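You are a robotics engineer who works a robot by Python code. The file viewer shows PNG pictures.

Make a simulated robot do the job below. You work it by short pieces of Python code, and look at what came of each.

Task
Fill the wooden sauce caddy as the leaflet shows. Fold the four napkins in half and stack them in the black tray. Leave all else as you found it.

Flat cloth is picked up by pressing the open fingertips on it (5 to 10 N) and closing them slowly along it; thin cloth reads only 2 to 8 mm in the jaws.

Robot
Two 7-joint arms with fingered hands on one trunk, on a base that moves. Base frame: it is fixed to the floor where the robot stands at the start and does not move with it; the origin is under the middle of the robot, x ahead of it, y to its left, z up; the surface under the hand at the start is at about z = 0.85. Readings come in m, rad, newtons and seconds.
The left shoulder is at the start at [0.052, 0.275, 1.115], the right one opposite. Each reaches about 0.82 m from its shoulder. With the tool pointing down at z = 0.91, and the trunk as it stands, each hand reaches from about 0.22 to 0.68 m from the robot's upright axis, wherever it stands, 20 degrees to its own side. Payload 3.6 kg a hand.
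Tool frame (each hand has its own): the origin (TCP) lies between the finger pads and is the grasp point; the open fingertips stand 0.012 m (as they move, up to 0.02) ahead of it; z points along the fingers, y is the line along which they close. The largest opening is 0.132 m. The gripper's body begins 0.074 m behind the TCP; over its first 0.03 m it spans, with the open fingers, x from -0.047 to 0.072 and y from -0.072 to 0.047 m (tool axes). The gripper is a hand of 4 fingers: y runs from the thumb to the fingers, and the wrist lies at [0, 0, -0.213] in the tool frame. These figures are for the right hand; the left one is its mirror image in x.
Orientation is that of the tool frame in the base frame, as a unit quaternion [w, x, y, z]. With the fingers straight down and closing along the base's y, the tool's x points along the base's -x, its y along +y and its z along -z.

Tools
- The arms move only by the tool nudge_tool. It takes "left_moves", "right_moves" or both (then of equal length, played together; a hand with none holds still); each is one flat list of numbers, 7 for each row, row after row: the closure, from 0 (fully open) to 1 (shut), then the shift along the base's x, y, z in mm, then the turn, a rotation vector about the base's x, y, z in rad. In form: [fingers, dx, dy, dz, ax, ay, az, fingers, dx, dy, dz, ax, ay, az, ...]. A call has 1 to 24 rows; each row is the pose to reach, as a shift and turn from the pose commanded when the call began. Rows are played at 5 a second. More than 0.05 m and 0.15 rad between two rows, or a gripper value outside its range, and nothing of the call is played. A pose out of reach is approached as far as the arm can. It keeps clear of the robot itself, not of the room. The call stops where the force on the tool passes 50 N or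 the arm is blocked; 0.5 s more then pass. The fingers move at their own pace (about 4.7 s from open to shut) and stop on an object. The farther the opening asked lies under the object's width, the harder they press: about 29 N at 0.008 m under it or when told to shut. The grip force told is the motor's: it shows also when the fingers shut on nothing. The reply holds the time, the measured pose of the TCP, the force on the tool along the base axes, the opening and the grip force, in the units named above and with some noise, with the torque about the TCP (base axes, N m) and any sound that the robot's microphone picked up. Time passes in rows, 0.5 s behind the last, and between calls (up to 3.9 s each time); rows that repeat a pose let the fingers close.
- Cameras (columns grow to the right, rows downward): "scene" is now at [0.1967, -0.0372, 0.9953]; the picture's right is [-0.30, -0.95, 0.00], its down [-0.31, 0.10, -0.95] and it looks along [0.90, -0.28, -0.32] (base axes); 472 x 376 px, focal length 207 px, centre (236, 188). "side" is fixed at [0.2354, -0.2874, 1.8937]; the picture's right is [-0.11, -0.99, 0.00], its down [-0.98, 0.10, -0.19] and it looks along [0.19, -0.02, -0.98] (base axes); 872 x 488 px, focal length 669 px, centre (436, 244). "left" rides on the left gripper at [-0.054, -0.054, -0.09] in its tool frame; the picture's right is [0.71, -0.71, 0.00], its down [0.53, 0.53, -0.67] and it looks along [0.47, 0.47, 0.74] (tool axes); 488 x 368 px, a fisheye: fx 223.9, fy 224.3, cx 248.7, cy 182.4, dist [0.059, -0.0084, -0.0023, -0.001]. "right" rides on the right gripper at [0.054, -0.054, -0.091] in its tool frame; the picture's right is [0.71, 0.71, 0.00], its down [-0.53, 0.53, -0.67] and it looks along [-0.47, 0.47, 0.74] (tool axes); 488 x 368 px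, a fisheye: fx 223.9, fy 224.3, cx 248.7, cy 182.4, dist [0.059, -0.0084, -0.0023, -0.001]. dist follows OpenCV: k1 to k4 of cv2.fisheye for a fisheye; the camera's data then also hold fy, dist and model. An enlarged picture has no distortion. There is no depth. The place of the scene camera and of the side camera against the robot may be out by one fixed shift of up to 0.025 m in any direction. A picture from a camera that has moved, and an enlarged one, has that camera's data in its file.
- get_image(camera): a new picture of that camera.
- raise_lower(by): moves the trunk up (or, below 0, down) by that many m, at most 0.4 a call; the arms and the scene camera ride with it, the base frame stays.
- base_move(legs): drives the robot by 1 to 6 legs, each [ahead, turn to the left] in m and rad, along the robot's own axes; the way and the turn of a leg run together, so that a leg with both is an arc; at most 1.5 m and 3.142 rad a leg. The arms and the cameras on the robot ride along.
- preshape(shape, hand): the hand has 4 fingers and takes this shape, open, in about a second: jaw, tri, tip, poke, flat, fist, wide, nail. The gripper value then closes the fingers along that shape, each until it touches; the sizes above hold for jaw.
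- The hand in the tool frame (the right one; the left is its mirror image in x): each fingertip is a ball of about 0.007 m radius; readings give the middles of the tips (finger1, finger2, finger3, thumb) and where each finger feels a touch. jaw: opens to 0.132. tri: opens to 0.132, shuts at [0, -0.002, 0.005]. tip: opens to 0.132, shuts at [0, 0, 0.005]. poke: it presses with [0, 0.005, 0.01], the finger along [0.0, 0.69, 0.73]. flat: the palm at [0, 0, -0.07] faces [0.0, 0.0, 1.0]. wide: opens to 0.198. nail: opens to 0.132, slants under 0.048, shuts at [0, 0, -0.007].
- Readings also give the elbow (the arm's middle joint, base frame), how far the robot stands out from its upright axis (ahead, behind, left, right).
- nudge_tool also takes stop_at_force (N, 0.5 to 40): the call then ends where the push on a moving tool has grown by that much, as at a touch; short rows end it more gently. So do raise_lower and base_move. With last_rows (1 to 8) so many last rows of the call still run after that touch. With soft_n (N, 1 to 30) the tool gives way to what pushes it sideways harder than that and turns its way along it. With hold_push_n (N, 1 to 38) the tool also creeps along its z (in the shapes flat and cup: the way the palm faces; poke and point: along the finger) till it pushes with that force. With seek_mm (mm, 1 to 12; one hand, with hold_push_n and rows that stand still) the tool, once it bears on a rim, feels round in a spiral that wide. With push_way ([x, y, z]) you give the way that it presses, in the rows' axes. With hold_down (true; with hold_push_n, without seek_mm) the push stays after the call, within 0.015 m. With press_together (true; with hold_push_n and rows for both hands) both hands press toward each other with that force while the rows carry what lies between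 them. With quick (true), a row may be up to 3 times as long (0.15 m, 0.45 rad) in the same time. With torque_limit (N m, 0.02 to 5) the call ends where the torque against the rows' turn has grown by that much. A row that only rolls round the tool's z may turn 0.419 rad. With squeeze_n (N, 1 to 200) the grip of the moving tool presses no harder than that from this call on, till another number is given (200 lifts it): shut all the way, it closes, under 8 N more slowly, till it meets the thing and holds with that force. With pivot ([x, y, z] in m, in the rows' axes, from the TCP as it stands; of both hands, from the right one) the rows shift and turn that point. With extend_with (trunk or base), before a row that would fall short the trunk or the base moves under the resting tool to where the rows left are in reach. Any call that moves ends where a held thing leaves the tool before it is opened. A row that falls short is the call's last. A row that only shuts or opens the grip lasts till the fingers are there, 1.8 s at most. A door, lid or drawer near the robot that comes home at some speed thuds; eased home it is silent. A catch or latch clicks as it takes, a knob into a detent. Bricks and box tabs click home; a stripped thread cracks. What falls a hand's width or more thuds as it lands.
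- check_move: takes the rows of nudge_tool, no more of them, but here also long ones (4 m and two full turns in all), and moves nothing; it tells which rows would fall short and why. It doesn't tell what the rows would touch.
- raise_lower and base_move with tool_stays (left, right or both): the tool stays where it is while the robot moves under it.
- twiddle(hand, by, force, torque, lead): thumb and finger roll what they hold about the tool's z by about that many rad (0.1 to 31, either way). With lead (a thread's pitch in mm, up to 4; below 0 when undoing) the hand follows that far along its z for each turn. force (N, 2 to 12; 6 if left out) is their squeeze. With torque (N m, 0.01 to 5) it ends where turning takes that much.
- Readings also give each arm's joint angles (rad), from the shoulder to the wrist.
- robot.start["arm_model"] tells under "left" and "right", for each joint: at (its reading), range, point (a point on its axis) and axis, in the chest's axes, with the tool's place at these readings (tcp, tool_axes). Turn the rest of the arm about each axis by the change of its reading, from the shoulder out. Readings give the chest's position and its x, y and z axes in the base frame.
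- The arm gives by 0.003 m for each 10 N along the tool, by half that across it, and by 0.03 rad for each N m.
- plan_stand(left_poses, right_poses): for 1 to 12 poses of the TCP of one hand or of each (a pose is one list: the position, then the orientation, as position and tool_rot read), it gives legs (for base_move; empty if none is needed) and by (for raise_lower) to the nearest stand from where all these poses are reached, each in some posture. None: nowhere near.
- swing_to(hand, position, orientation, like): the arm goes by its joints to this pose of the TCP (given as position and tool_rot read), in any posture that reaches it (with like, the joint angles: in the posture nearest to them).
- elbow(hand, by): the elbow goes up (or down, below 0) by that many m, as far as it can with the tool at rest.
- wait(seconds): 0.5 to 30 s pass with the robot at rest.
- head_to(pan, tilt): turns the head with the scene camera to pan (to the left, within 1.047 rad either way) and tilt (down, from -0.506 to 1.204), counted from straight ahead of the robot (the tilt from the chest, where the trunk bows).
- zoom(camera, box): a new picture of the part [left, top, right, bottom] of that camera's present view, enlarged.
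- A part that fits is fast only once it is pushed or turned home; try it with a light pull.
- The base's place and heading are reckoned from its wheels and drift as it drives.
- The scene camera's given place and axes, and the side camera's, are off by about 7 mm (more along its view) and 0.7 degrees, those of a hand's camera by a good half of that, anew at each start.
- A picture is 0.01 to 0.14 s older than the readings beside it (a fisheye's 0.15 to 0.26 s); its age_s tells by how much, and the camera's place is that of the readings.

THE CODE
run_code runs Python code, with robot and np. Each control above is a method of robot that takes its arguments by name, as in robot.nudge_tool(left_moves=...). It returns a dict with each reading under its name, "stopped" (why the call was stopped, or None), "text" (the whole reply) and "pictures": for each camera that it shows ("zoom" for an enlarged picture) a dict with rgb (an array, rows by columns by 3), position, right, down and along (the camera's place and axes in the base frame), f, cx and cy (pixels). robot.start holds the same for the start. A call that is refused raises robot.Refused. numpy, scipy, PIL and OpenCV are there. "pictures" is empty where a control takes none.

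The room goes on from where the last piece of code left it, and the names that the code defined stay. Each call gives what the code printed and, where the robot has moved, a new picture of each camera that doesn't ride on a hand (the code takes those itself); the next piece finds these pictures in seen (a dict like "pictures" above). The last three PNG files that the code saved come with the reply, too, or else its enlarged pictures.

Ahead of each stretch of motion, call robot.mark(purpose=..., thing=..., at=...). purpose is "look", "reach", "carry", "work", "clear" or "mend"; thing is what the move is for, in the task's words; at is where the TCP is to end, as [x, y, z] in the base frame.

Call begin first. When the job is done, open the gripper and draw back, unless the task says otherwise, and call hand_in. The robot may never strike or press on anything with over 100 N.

Request:
begin()

```text
The code runs in /workdir/runs/start0.
time: 0.0
left_position: [0.4345, 0.0871, 1.0599]
left_tool_rot: [-0.004, 0.0, 1.0, 0.003]
left_force: [0.0, 0.0, 0.0]
left_wrist_torque: [0.0, 0.0, 0.0]
left_gripper_width: 0.1318
left_grasp_force: 0.0
left_shape: jaw
left_fingertips: [[-0.0725, 0.0002, 0.0055], [0.0001, 0.0734, 0.005], [0.0726, -0.0007, 0.0049], [0.0004, -0.0731, 0.0047]]
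left_joint angles: [1.894, 0.757, -1.258, 1.62, -1.192, 1.698, -0.272]
left_elbow: [0.3321, 0.3532, 1.2301]
right_position: [0.3756, -0.306, 1.0603]
right_tool_rot: [-0.003, -0.003, 1.0, -0.004]
right_force: [0.0, 0.0, 0.0]
right_wrist_torque: [0.0, 0.0, 0.0]
right_gripper_width: 0.1318
right_grasp_force: 0.1
right_shape: jaw
right_fingertips: [[0.0723, -0.0003, 0.0049], [-0.0004, 0.0715, 0.0053], [-0.0722, 0.0006, 0.0056], [-0.0003, -0.0729, 0.0053]]
right_joint angles: [1.778, 1.473, -1.248, 2.044, -1.114, 1.712, 2.56]
right_elbow: [0.1991, -0.5281, 1.224]
trunk travel left (down, up): [-0.367, 0.309]
robot x, y, heading: [0.0011, 0.0018, 0.003]
stands out: [0.52, 0.26, 0.41, 0.6]
chest position: [0.0124, 0.0, 1.0899]
chest axes: [[0.9985, 0.0, -0.0542], [0.0, 1.0, 0.0], [0.0542, 0.0, 0.9985]]
head pan, tilt: [-0.304, 0.326]
at 0 s; pictures: scene, side
```

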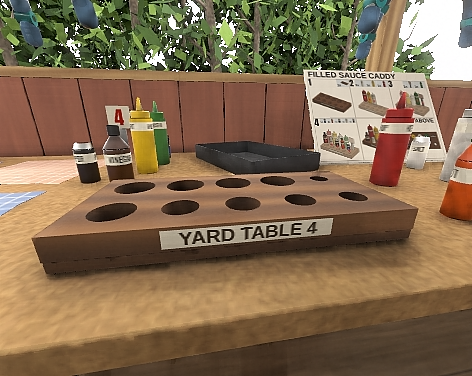

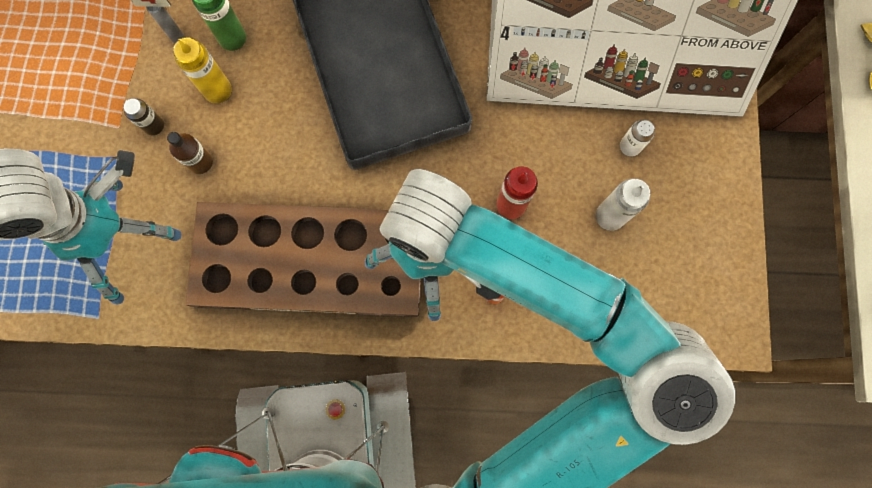

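```python
print(robot.start.keys())
from PIL import Image
def save(p,name,scale=1):
    im=Image.fromarray(np.asarray(p['rgb']).astype('uint8'))
    if scale!=1: im=im.resize((int(im.width*scale),int(im.height*scale)),Image.LANCZOS)
    im.save(name)
z=robot.zoom(camera='scene',box=[295,60,455,175]); 
p=z['pictures']['zoom']; print(p['rgb'].shape, {k:v for k,v in p.items() if k!='rgb'}); save(p,'a.png')
z=robot.zoom(camera='side',box=[480,0,800,120]); p=z['pictures']['zoom']; save(p,'b.png');print(p['rgb'].shape)
print(robot.start['text'] if 'text' in robot.start else '')
print(robot.start['arm_model'])
```

```text
dict_keys(['stopped', 'text', 'time', 'left_position', 'left_tool_rot', 'left_force', 'left_wrist_torque', 'left_gripper_width', 'left_grasp_force', 'left_shape', 'left_fingertips', 'left_joint angles', 'left_elbow', 'right_position', 'right_tool_rot', 'right_force', 'right_wrist_torque', 'right_gripper_width', 'right_grasp_force', 'right_shape', 'right_fingertips', 'right_joint angles', 'right_elbow', 'trunk travel left (down, up)', 'robot x, y, heading', 'stands out', 'chest position', 'chest axes', 'head pan, tilt', 'pictures', 'arm_model'])
(376, 472, 3) {'position': array([ 0.1967, -0.0372,  0.9953]), 'right': array([-2.985e-01, -9.544e-01,  2.000e-04]), 'down': array([-0.3061,  0.0955, -0.9472]), 'along': array([ 0.904 , -0.2828, -0.3206]), 'f': 610.6, 'cx': -174.1, 'cy': 396.0, 'age_s': 0.043}
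(488, 872, 3)
time: 0.0
left_position: [0.4345, 0.0871, 1.0599]
left_tool_rot: [-0.004, 0.0, 1.0, 0.003]
left_force: [0.0, 0.0, 0.0]
left_wrist_torque: [0.0, 0.0, 0.0]
left_gripper_width: 0.1318
left_grasp_force: 0.0
left_shape: jaw
left_fingertips: [[-0.0725, 0.0002, 0.0055], [0.0001, 0.0734, 0.005], [0.0726, -0.0007, 0.0049], [0.0004, -0.0731, 0.0047]]
left_joint angles: [1.894, 0.757, -1.258, 1.62, -1.192, 1.698, -0.272]
left_elbow: [0.3321, 0.3532, 1.2301]
right_position: [0.3756, -0.306, 1.0603]
right_tool_rot: [-0.003, -0.003, 1.0, -0.004]
right_force: [0.0, 0.0, 0.0]
right_wrist_torque: [0.0, 0.0, 0.0]
right_gripper_width: 0.1318
right_grasp_force: 0.1
right_shape: jaw
right_fingertips: [[0.0723, -0.0003, 0.0049], [-0.0004, 0.0715, 0.0053], [-0.0722, 0.0006, 0.0056], [-0.0003, -0.0729, 0.0053]]
right_joint angles: [1.778, 1.473, -1.248, 2.044, -1.114, 1.712, 2.56]
right_elbow: [0.1991, -0.5281, 1.224]
trunk travel left (down, up): [-0.367, 0.309]
robot x, y, heading: [0.0011, 0.0018, 0.003]
stands out: [0.52, 0.26, 0.41, 0.6]
chest position: [0.0124, 0.0, 1.0899]
chest axes: [[0.9985, 0.0, -0.0542], [0.0, 1.0, 0.0], [0.0542, 0.0, 0.9985]]
head pan, tilt: [-0.304, 0.326]
{'left': {'at': [1.89298, 0.758, -1.25821, 1.61932, -1.19276, 1.69786, -0.27192], 'range': [[-1.15192, 2.96706], [-0.40143, 2.56563], [-2.56563, 2.56563], [0.03491, 2.51327], [-2.86234, 2.86234], [-2.00713, 2.00713], [-3.00197, 3.00197]], 'point': [[0.0189, 0.2146, 0.0015], [0.038, 0.2748, 0.0268], [0.1176, 0.3065, 0.0645], [0.3121, 0.353, 0.1569], [0.3613, 0.2734, 0.1812], [0.4122, 0.0861, 0.2075], [0.4148, 0.0864, 0.1526]], 'axis': [[0.0003, -0.9553, -0.2955], [-0.3174, -0.2803, 0.9059], [-0.8504, -0.3385, -0.4027], [0.431, -0.0094, -0.9023], [-0.26, 0.9562, -0.1342], [0.9622, 0.2683, 0.0478], [-0.0481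, -0.0053, 0.9988]], 'slides': [False, False, False, False, False, False, False], 'tcp': [0.4224, 0.0873, -0.0052], 'tool_axes': [[-0.9988, 0.0003, -0.0481], [0.0, 1.0, 0.0053], [0.0481, 0.0053, -0.9988]]}, 'right': {'at': [1.77884, 1.47323, -1.24861, 2.04326, -1.11387, 1.71287, 2.56127], 'range': [[-1.15192, 2.96706], [-0.40143, 2.56563], [-2.56563, 2.56563], [0.03491, 2.51327], [-2.86234, 2.86234], [-2.00713, 2.00713], [-3.00197, 3.00197]], 'point': [[0.0189, -0.2145, 0.0015], [0.0386, -0.2754, 0.0247], [0.074, -0.3556, 0.0574], [0.1797, -0.5284, 0.1441], [0.249, -0.4674, 0.173], [0.353, -0.3046, 0.2047], [0.3557, -0.3049, 0.1498]], 'axis': [[-0.0003, -0.9553, 0.2955], [0.2074, -0.2892, -0.9345], [0.3785, -0.8572, 0.3492], [-0.4823, 0.1394, 0.8648], [0.5312, 0.8316, 0.1622], [-0.8379, 0.5439, -0.0448], [0.049, -0.0067, -0.9988]], 'slides': [False, False, False, False, False, False, False], 'tcp': [0.3634, -0.306, -0.0079], 'tool_axes': [[-0.9988, -0.0052, -0.049], [-0.0049, 1.0, -0.007], [0.049, -0.0067, -0.9988]]}}
at 0 s; pictures: a.png, b.png
```

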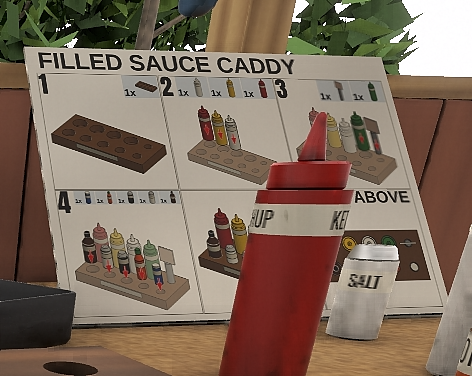

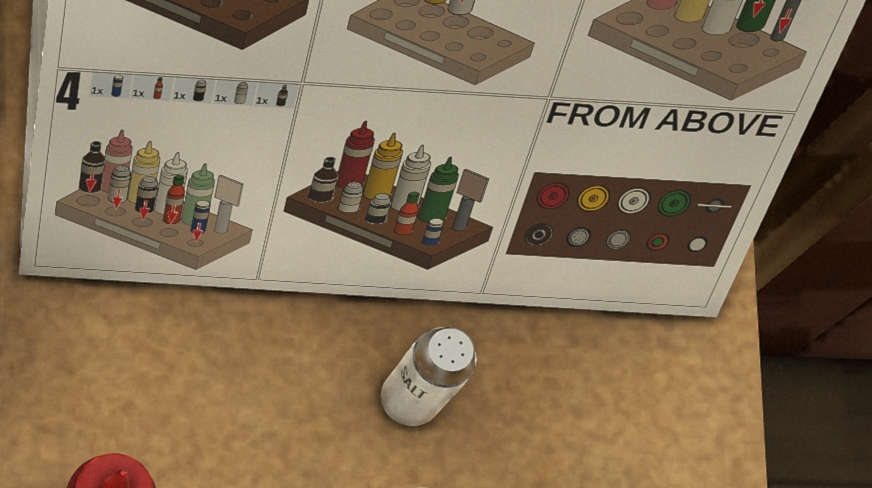

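```python
def zm(cam,box,name=None):
    p=robot.zoom(camera=cam,box=box)['pictures']['zoom']
    if name: save(p,name)
    return p
zm('side',[490,20,590,105],'a.png');zm('side',[575,25,765,115],'b.png');zm('side',[570,0,780,60],'c.png')
```

```text
at 0 s; pictures: a.png, b.png, c.png
```

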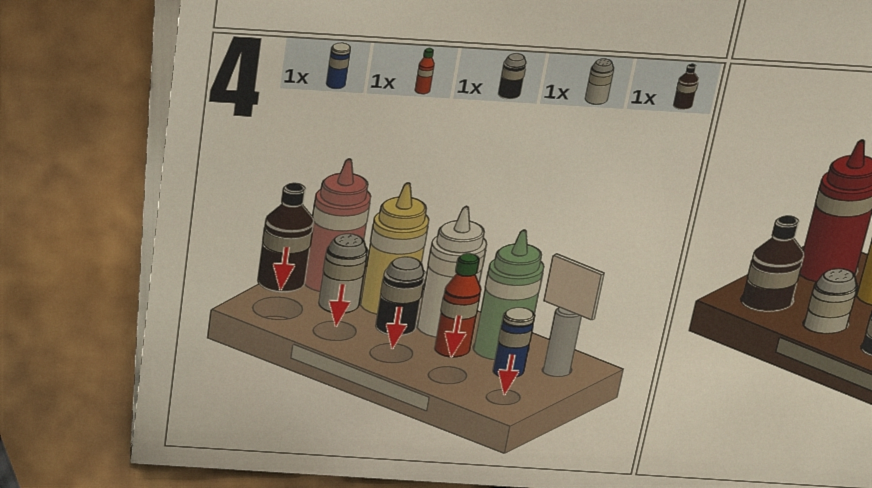

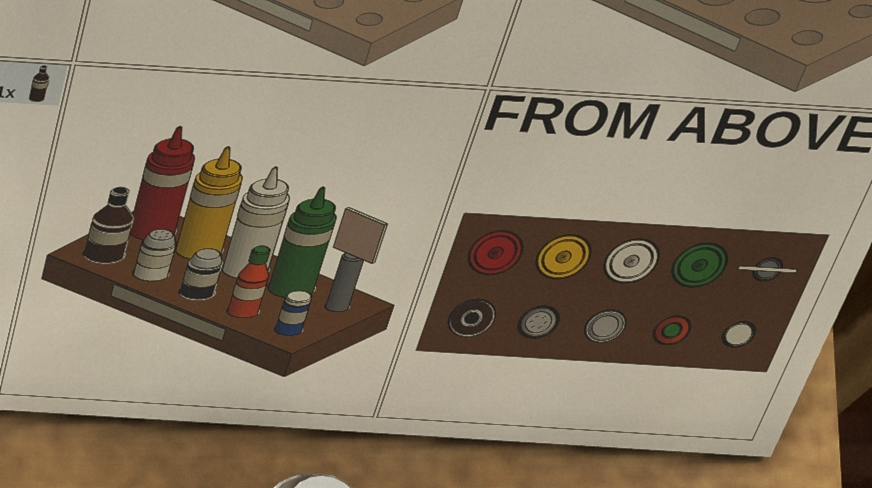

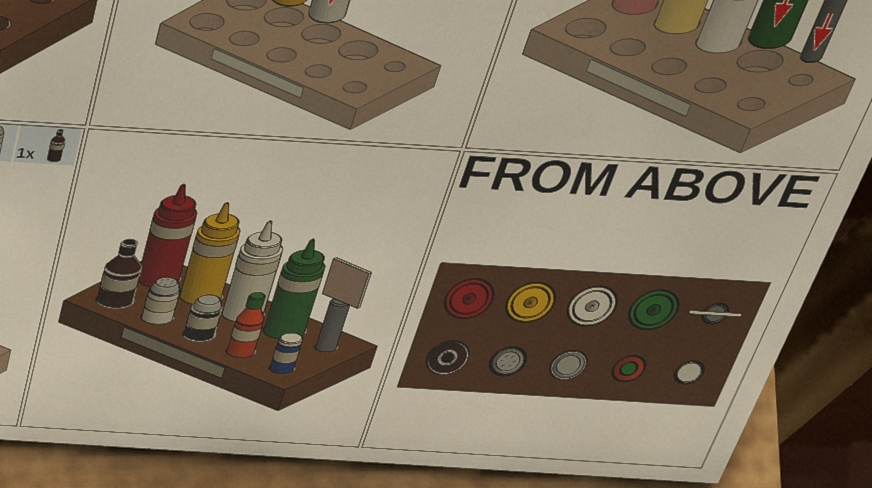

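```python
save(zm('scene',[345,72,395,122]),'a.png',2);save(zm('scene',[382,72,432,122]),'b.png',2);save(zm('scene',[310,115,365,165]),'c.png',2)
```

```text
at 0 s; pictures: a.png, b.png, c.png
```

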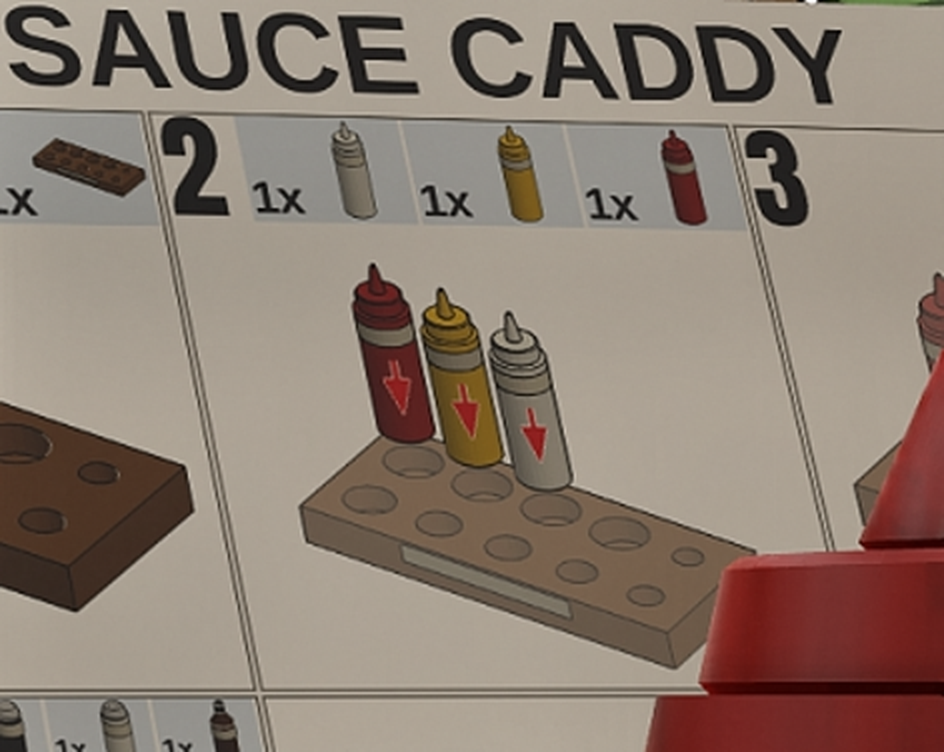

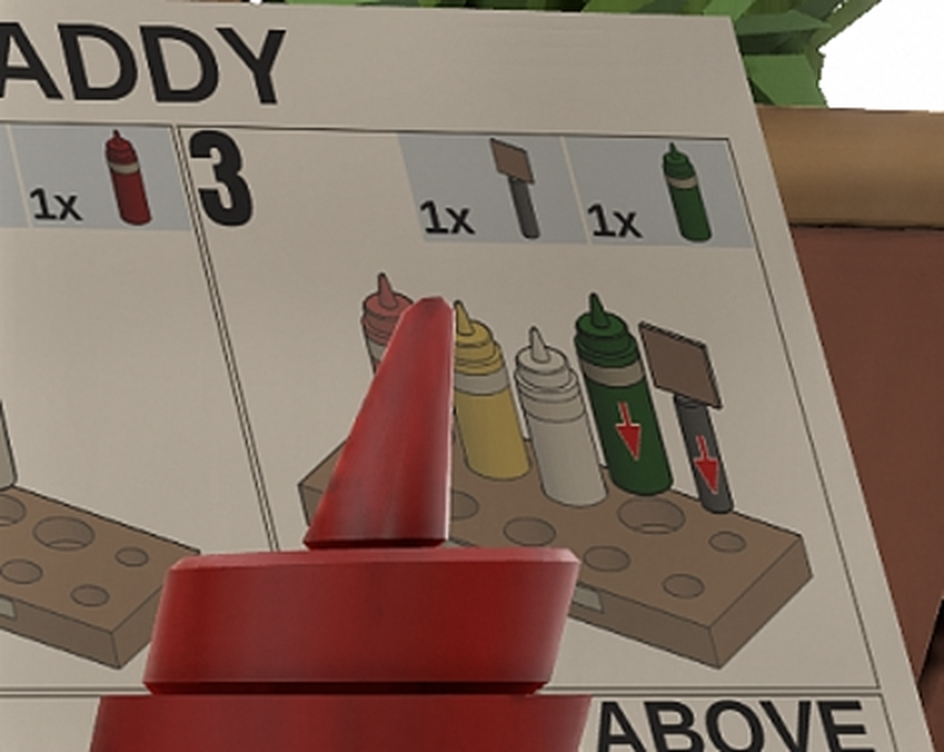

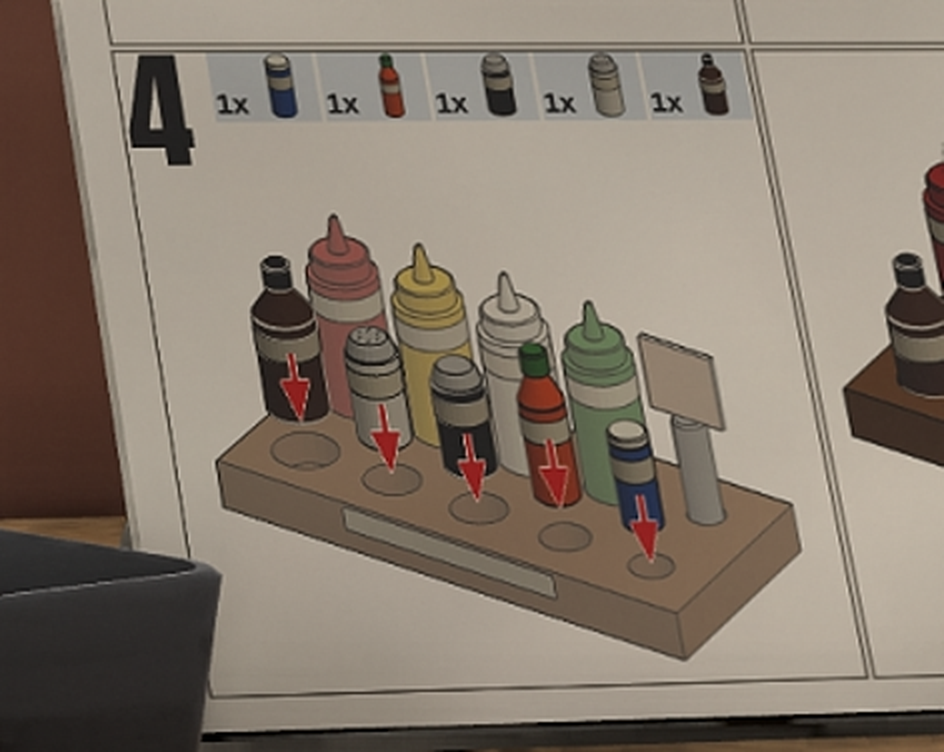

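```python
zm('side',[100,0,320,190],'a.png');zm('side',[440,90,720,330],'b.png');save(zm('scene',[50,85,190,195]),'c.png',2)
```

```text
at 0 s; pictures: a.png, b.png, c.png
```

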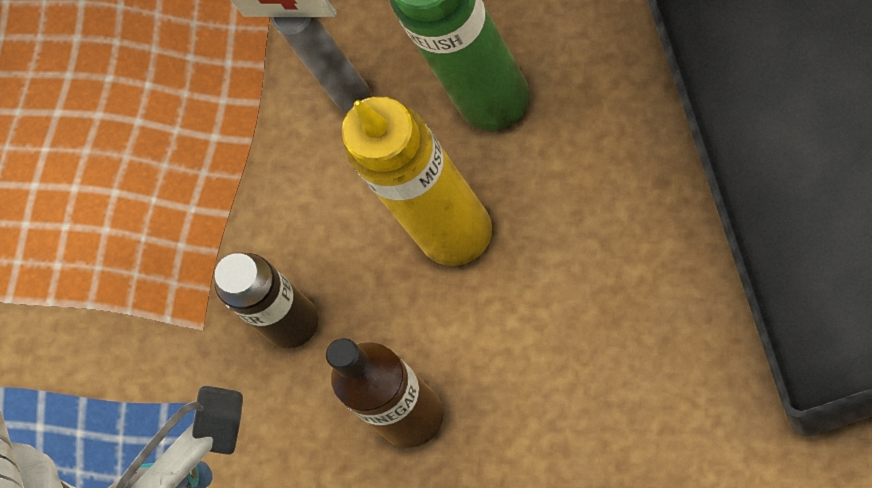

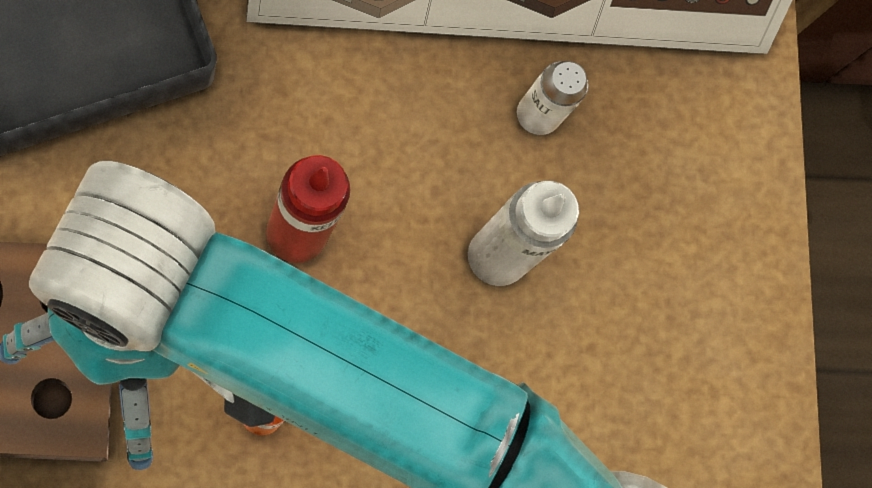

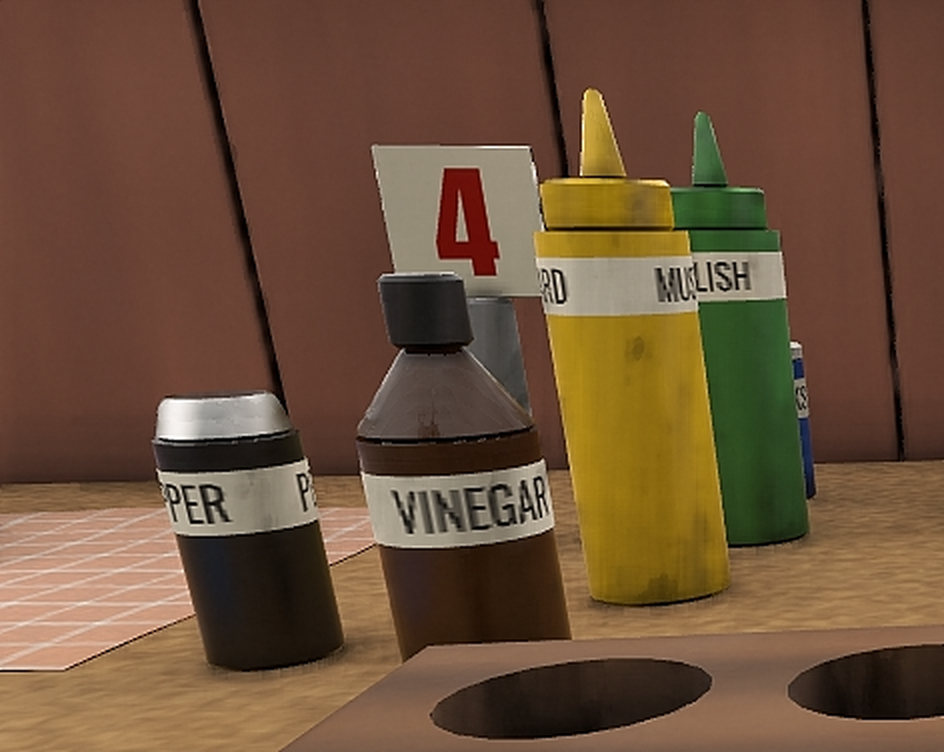

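```python
for c in ['left','right']:
    p=robot.get_image(camera=c)['pictures'][c]; save(p,c+'.png',2); print({k:v for k,v in p.items() if k!='rgb'})
save(zm('scene',[352,95,472,225]),'c.png',2)
```

```text
{'position': array([0.4892, 0.033 , 1.15  ]), 'right': array([-7.075e-01, -7.067e-01,  3.000e-04]), 'down': array([-0.5211,  0.522 ,  0.6753]), 'along': array([-0.4774,  0.4776, -0.7375]), 'f': 223.9, 'cx': 248.7, 'cy': 182.4, 'fy': 224.3, 'dist': array([ 0.059 , -0.0084, -0.0023, -0.001 ]), 'model': 'fisheye', 'age_s': 0.193}
{'position': array([ 0.3227, -0.3586,  1.151 ]), 'right': array([-7.107e-01,  7.035e-01,  5.000e-04]), 'down': array([0.5275, 0.5323, 0.6621]), 'along': array([ 0.4655,  0.4709, -0.7494]), 'f': 223.9, 'cx': 248.7, 'cy': 182.4, 'fy': 224.3, 'dist': array([ 0.059 , -0.0084, -0.0023, -0.001 ]), 'model': 'fisheye', 'age_s': 0.225}
at 0 s; pictures: left.png, right.png, c.png
```

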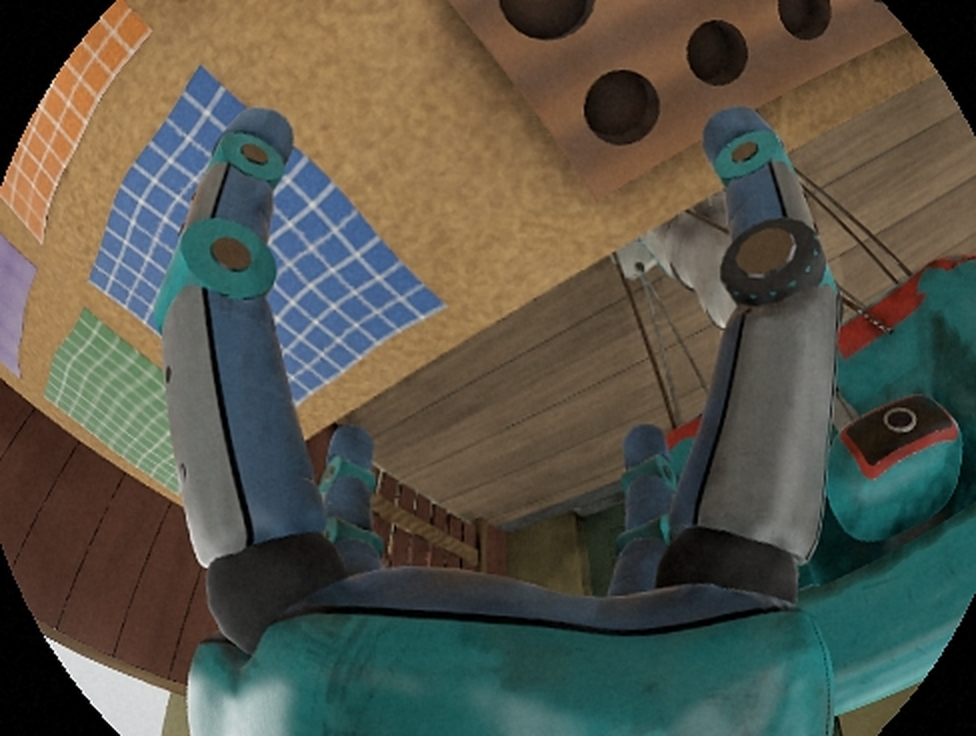

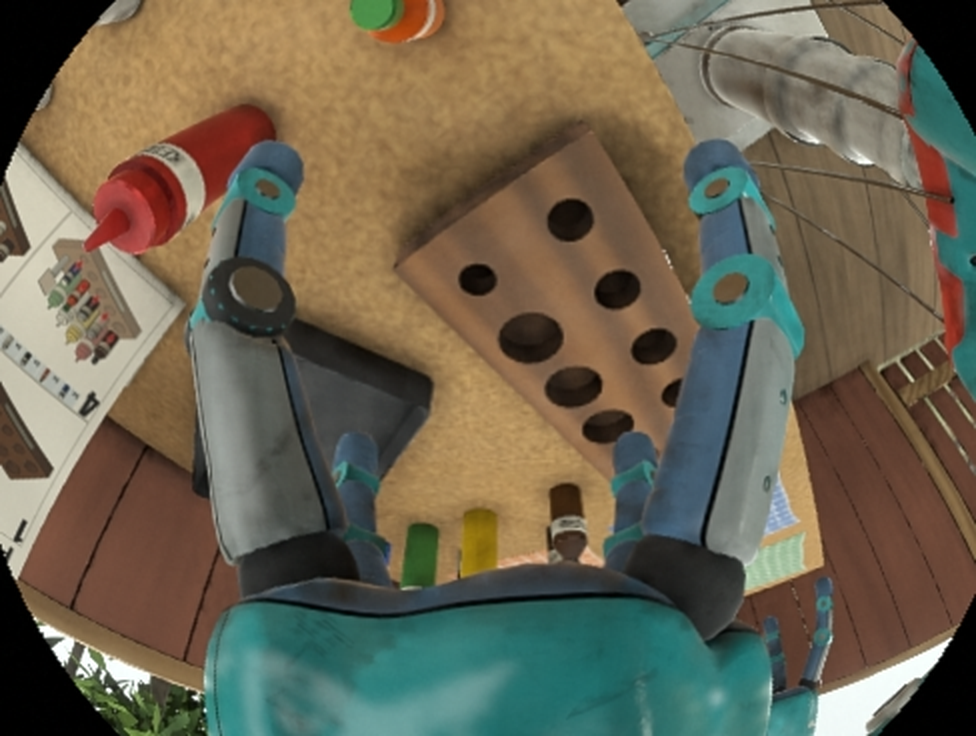

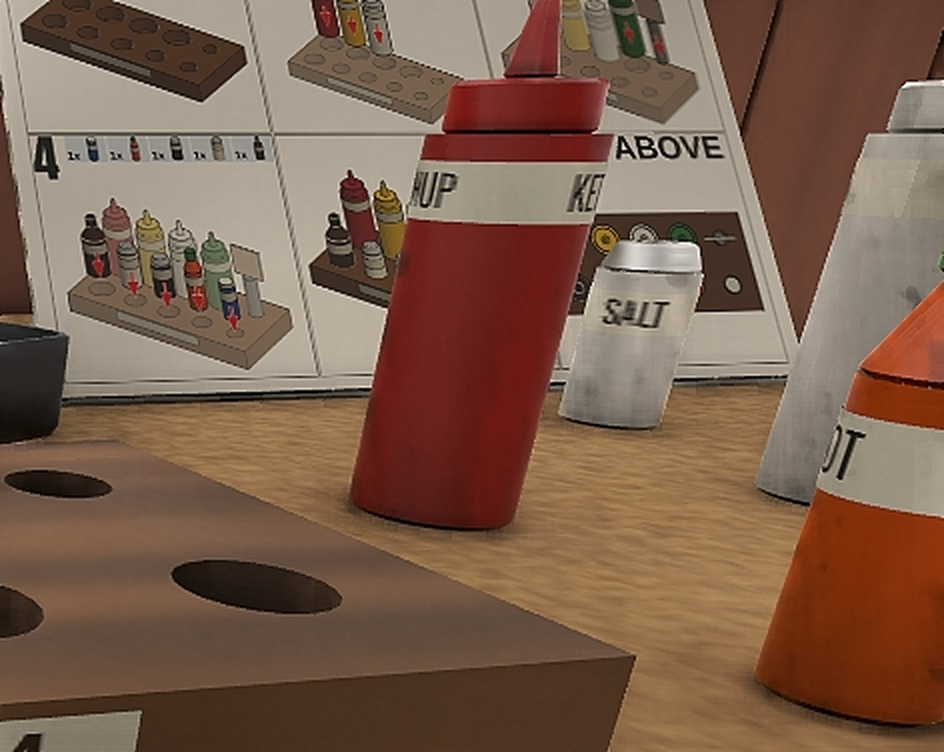

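```python
import cv2, pickle
from scipy.spatial.transform import Rotation as Rot
from scipy.optimize import least_squares
def ray(p,u,v):
    if p.get('model')=='fisheye':
        K=np.array([[p['f'],0,p['cx']],[0,p['fy'],p['cy']],[0,0,1.]])
        xd=(u-p['cx'])/p['f']; yd=(v-p['cy'])/p['fy']; td=np.hypot(xd,yd); k=p['dist']; t=td
        for _ in range(30):
            f=t*(1+k[0]*t**2+k[1]*t**4+k[2]*t**6+k[3]*t**8)-td
            df=1+3*k[0]*t**2+5*k[1]*t**4+7*k[2]*t**6+9*k[3]*t**8
            t-=f/df
        s=np.sin(t)/max(td,1e-9); c=np.array([xd*s,yd*s,np.cos(t)])
    else:
        c=np.array([(u-p['cx'])/p['f'],(v-p['cy'])/p['f'],1.])
    d=c[0]*np.array(p['right'])+c[1]*np.array(p['down'])+c[2]*np.array(p['along'])
    return np.array(p['position']),d/np.linalg.norm(d)
def proj(p,X):
    X=np.atleast_2d(np.array(X,float))-np.array(p['position'])
    c=np.stack([X@np.array(p['right']),X@np.array(p['down']),X@np.array(p['along'])],1)
    if p.get('model')=='fisheye':
        r=np.hypot(c[:,0],c[:,1]); t=np.arctan2(r,c[:,2]); k=p['dist']
        td=t*(1+k[0]*t**2+k[1]*t**4+k[2]*t**6+k[3]*t**8)
        o=np.stack([p['cx']+p['f']*td*c[:,0]/r,p['cy']+p['fy']*td*c[:,1]/r],1)
    else:
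        o=np.stack([p['cx']+p['f']*c[:,0]/c[:,2],p['cy']+p['f']*c[:,1]/c[:,2]],1)
    return o.squeeze()
def onz(p,u,v,z):
    o,d=ray(p,u,v); return o+d*(z-o[2])/d[2]
def tri(rs):
    A=np.zeros((3,3));b=np.zeros(3)
    for o,d in rs:
        M=np.eye(3)-np.outer(d,d);A+=M;b+=M@o
    X=np.linalg.solve(A,b)
    return X,[np.linalg.norm((np.eye(3)-np.outer(d,d))@(X-o)) for o,d in rs]
np.set_printoptions(precision=4,suppress=True,linewidth=150)
P0={c:robot.get_image(camera=c)['pictures'][c] for c in ['scene','side','left','right']}
Z1=zm('side',[175,180,455,337],'a.png')
Z2=zm('scene',[20,150,240,290]);save(Z2,'b.png',2)
Z3=zm('scene',[220,150,440,290]);save(Z3,'c.png',2)
for z in (Z1,Z2,Z3): print(z['rgb'].shape,{k:v for k,v in z.items() if k!='rgb'})
```

```text
(488, 872, 3) {'position': array([ 0.2354, -0.2874,  1.8937]), 'right': array([-0.1062, -0.9943,  0.    ]), 'down': array([-0.9753,  0.1042, -0.1948]), 'along': array([ 0.1937, -0.0207, -0.9809]), 'f': 2079.6, 'cx': 812.1, 'cy': 198.9, 'age_s': 0.029}
(376, 472, 3) {'position': array([ 0.1967, -0.0372,  0.9953]), 'right': array([-0.2985, -0.9544,  0.0002]), 'down': array([-0.3061,  0.0955, -0.9472]), 'along': array([ 0.904 , -0.2828, -0.3206]), 'f': 444.1, 'cx': 463.4, 'cy': 119.3, 'age_s': 0.043}
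(376, 472, 3) {'position': array([ 0.1967, -0.0372,  0.9953]), 'right': array([-0.2985, -0.9544,  0.0002]), 'down': array([-0.3061,  0.0955, -0.9472]), 'along': array([ 0.904 , -0.2828, -0.3206]), 'f': 444.1, 'cx': 34.3, 'cy': 119.3, 'age_s': 0.043}
at 0 s; pictures: a.png, b.png, c.png
```

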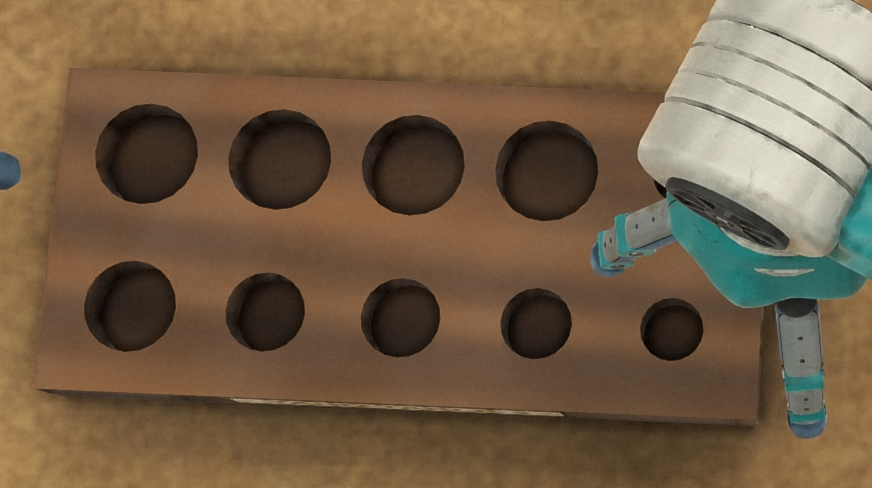

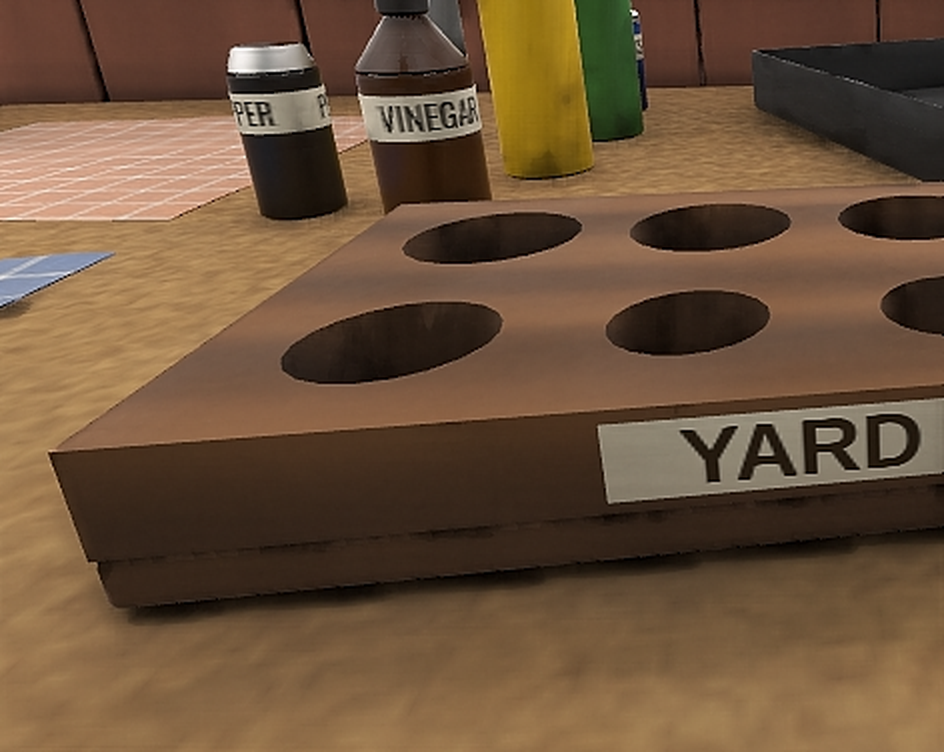

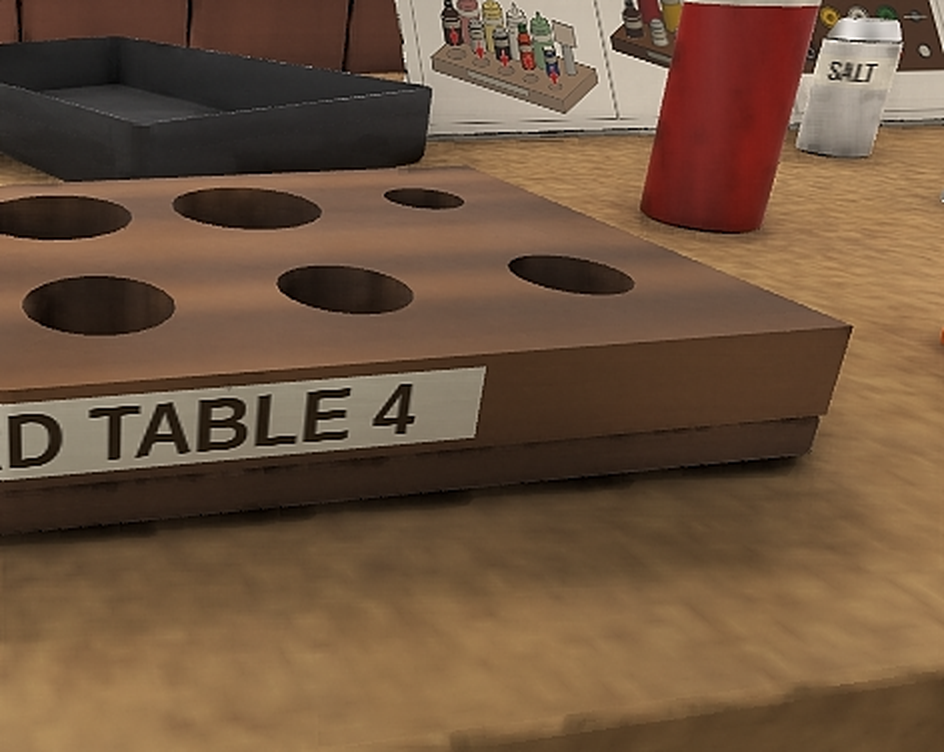

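```python
Z4=zm('right',[180,50,380,250]);save(Z4,'a.png',2)
Z5=zm('left',[230,0,440,140]);save(Z5,'b.png',2)
for z in (Z4,Z5): print(z['rgb'].shape,{k:v for k,v in z.items() if k!='rgb'})
Z6=zm('side',[60,130,200,330],'c.png');print({k:v for k,v in Z6.items() if k!='rgb'})
```

```text
(488, 488, 3) {'position': array([ 0.3227, -0.3586,  1.151 ]), 'right': array([-0.7107,  0.7035,  0.0005]), 'down': array([0.5275, 0.5323, 0.6621]), 'along': array([ 0.4655,  0.4709, -0.7494]), 'f': 450.7, 'cx': 157.7, 'cy': 332.5, 'age_s': 0.225}
(488, 488, 3) {'position': array([0.4892, 0.033 , 1.15  ]), 'right': array([-0.7075, -0.7067,  0.0003]), 'down': array([-0.5211,  0.522 ,  0.6753]), 'along': array([-0.4774,  0.4776, -0.7375]), 'f': 305.5, 'cx': 31.4, 'cy': 490.2, 'age_s': 0.193}
{'position': array([ 0.2354, -0.2874,  1.8937]), 'right': array([-0.1062, -0.9943,  0.    ]), 'down': array([-0.9753,  0.1042, -0.1948]), 'along': array([ 0.1937, -0.0207, -0.9809]), 'f': 1632.5, 'cx': 1063.8, 'cy': 278.2, 'age_s': 0.029}
at 0 s; pictures: a.png, b.png, c.png
```

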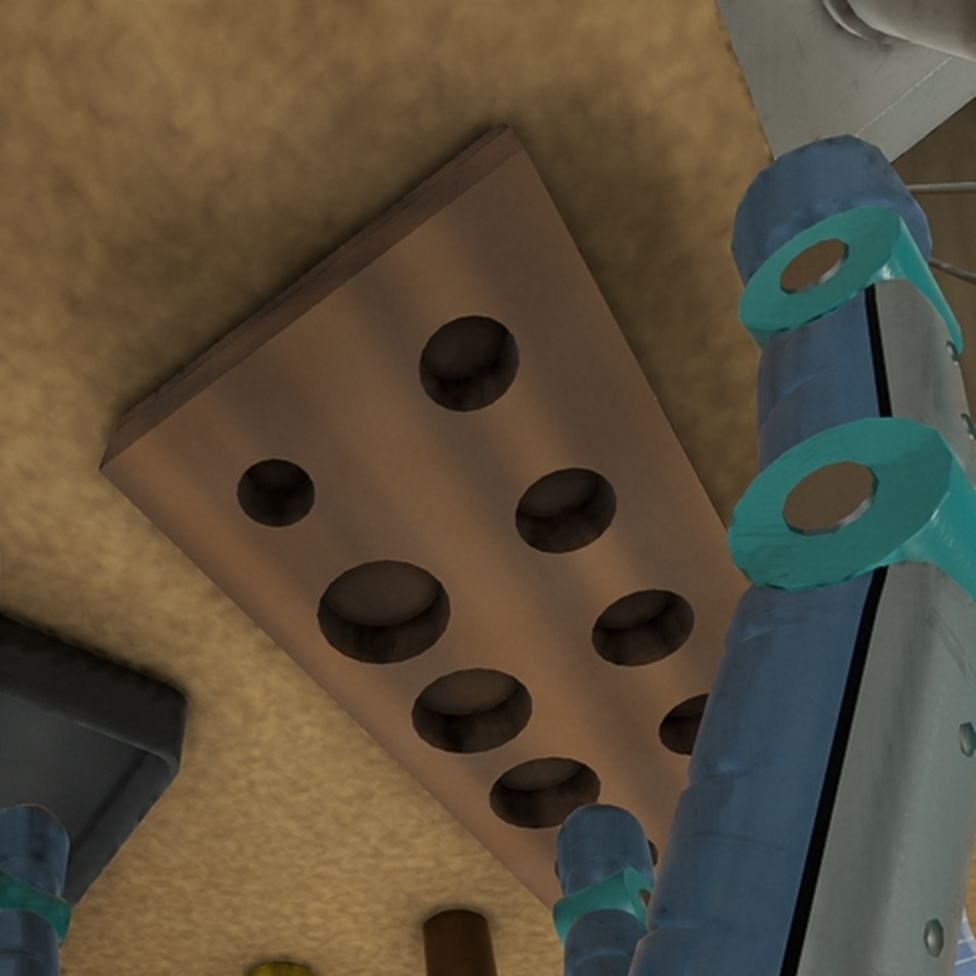

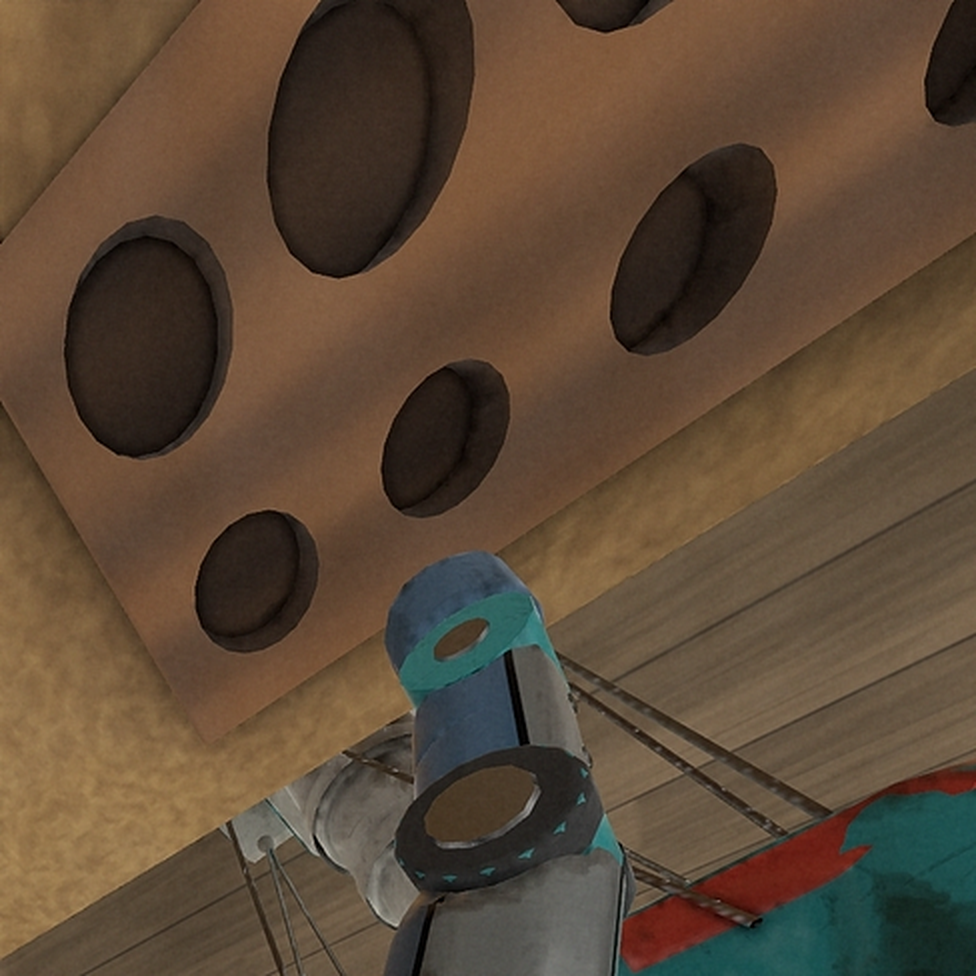

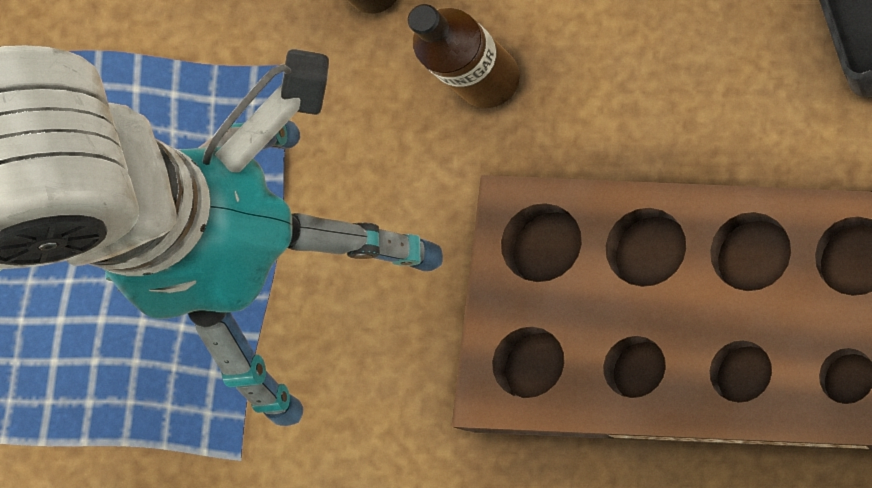

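```python
from PIL import ImageDraw
def q2R(q): return Rot.from_quat([q[1],q[2],q[3],q[0]])
def R2q(R):
    q=R.as_quat(); return np.array([q[3],q[0],q[1],q[2]])
def tips(r,h): return q2R(r[h+'_tool_rot']).apply(np.array(r[h+'_fingertips']))+np.array(r[h+'_position'])
def overlay(p,pts,name,scale=2,rad=None,lines=None):
    im=Image.fromarray(np.asarray(p['rgb']).astype('uint8')).resize((int(p['rgb'].shape[1]*scale),int(p['rgb'].shape[0]*scale)),Image.LANCZOS)
    d=ImageDraw.Draw(im)
    for X in (pts if pts is not None else []):
        u,v=(proj(p,X)+0.0)*scale
        d.ellipse([u-2,v-2,u+2,v+2],fill=(255,0,0))
        if rad:
            o=np.array(p['position']);w=np.array(X)-o;w/=np.linalg.norm(w);a=np.cross(w,[0.3,0.5,0.1]);a/=np.linalg.norm(a);b=np.cross(w,a)
            c=[tuple(proj(p,np.array(X)+rad*(a*np.cos(t)+b*np.sin(t)))*scale) for t in np.linspace(0,6.2832,30)]
            d.line(c,fill=(255,255,0))
    for L in (lines or []):
        d.line([tuple(x) for x in np.atleast_2d(proj(p,np.array(L)))*scale],fill=(0,255,0))
    im.save(name)
S=robot.start
overlay(P0['right'],tips(S,'right'),'a.png',2,0.007)
overlay(P0['left'],tips(S,'left'),'b.png',2,0.007)
overlay(P0['side'],np.vstack([tips(S,'left'),tips(S,'right')]),'c.png',2,0.007)
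```

```text
at 0 s; pictures: a.png, b.png, c.png
```

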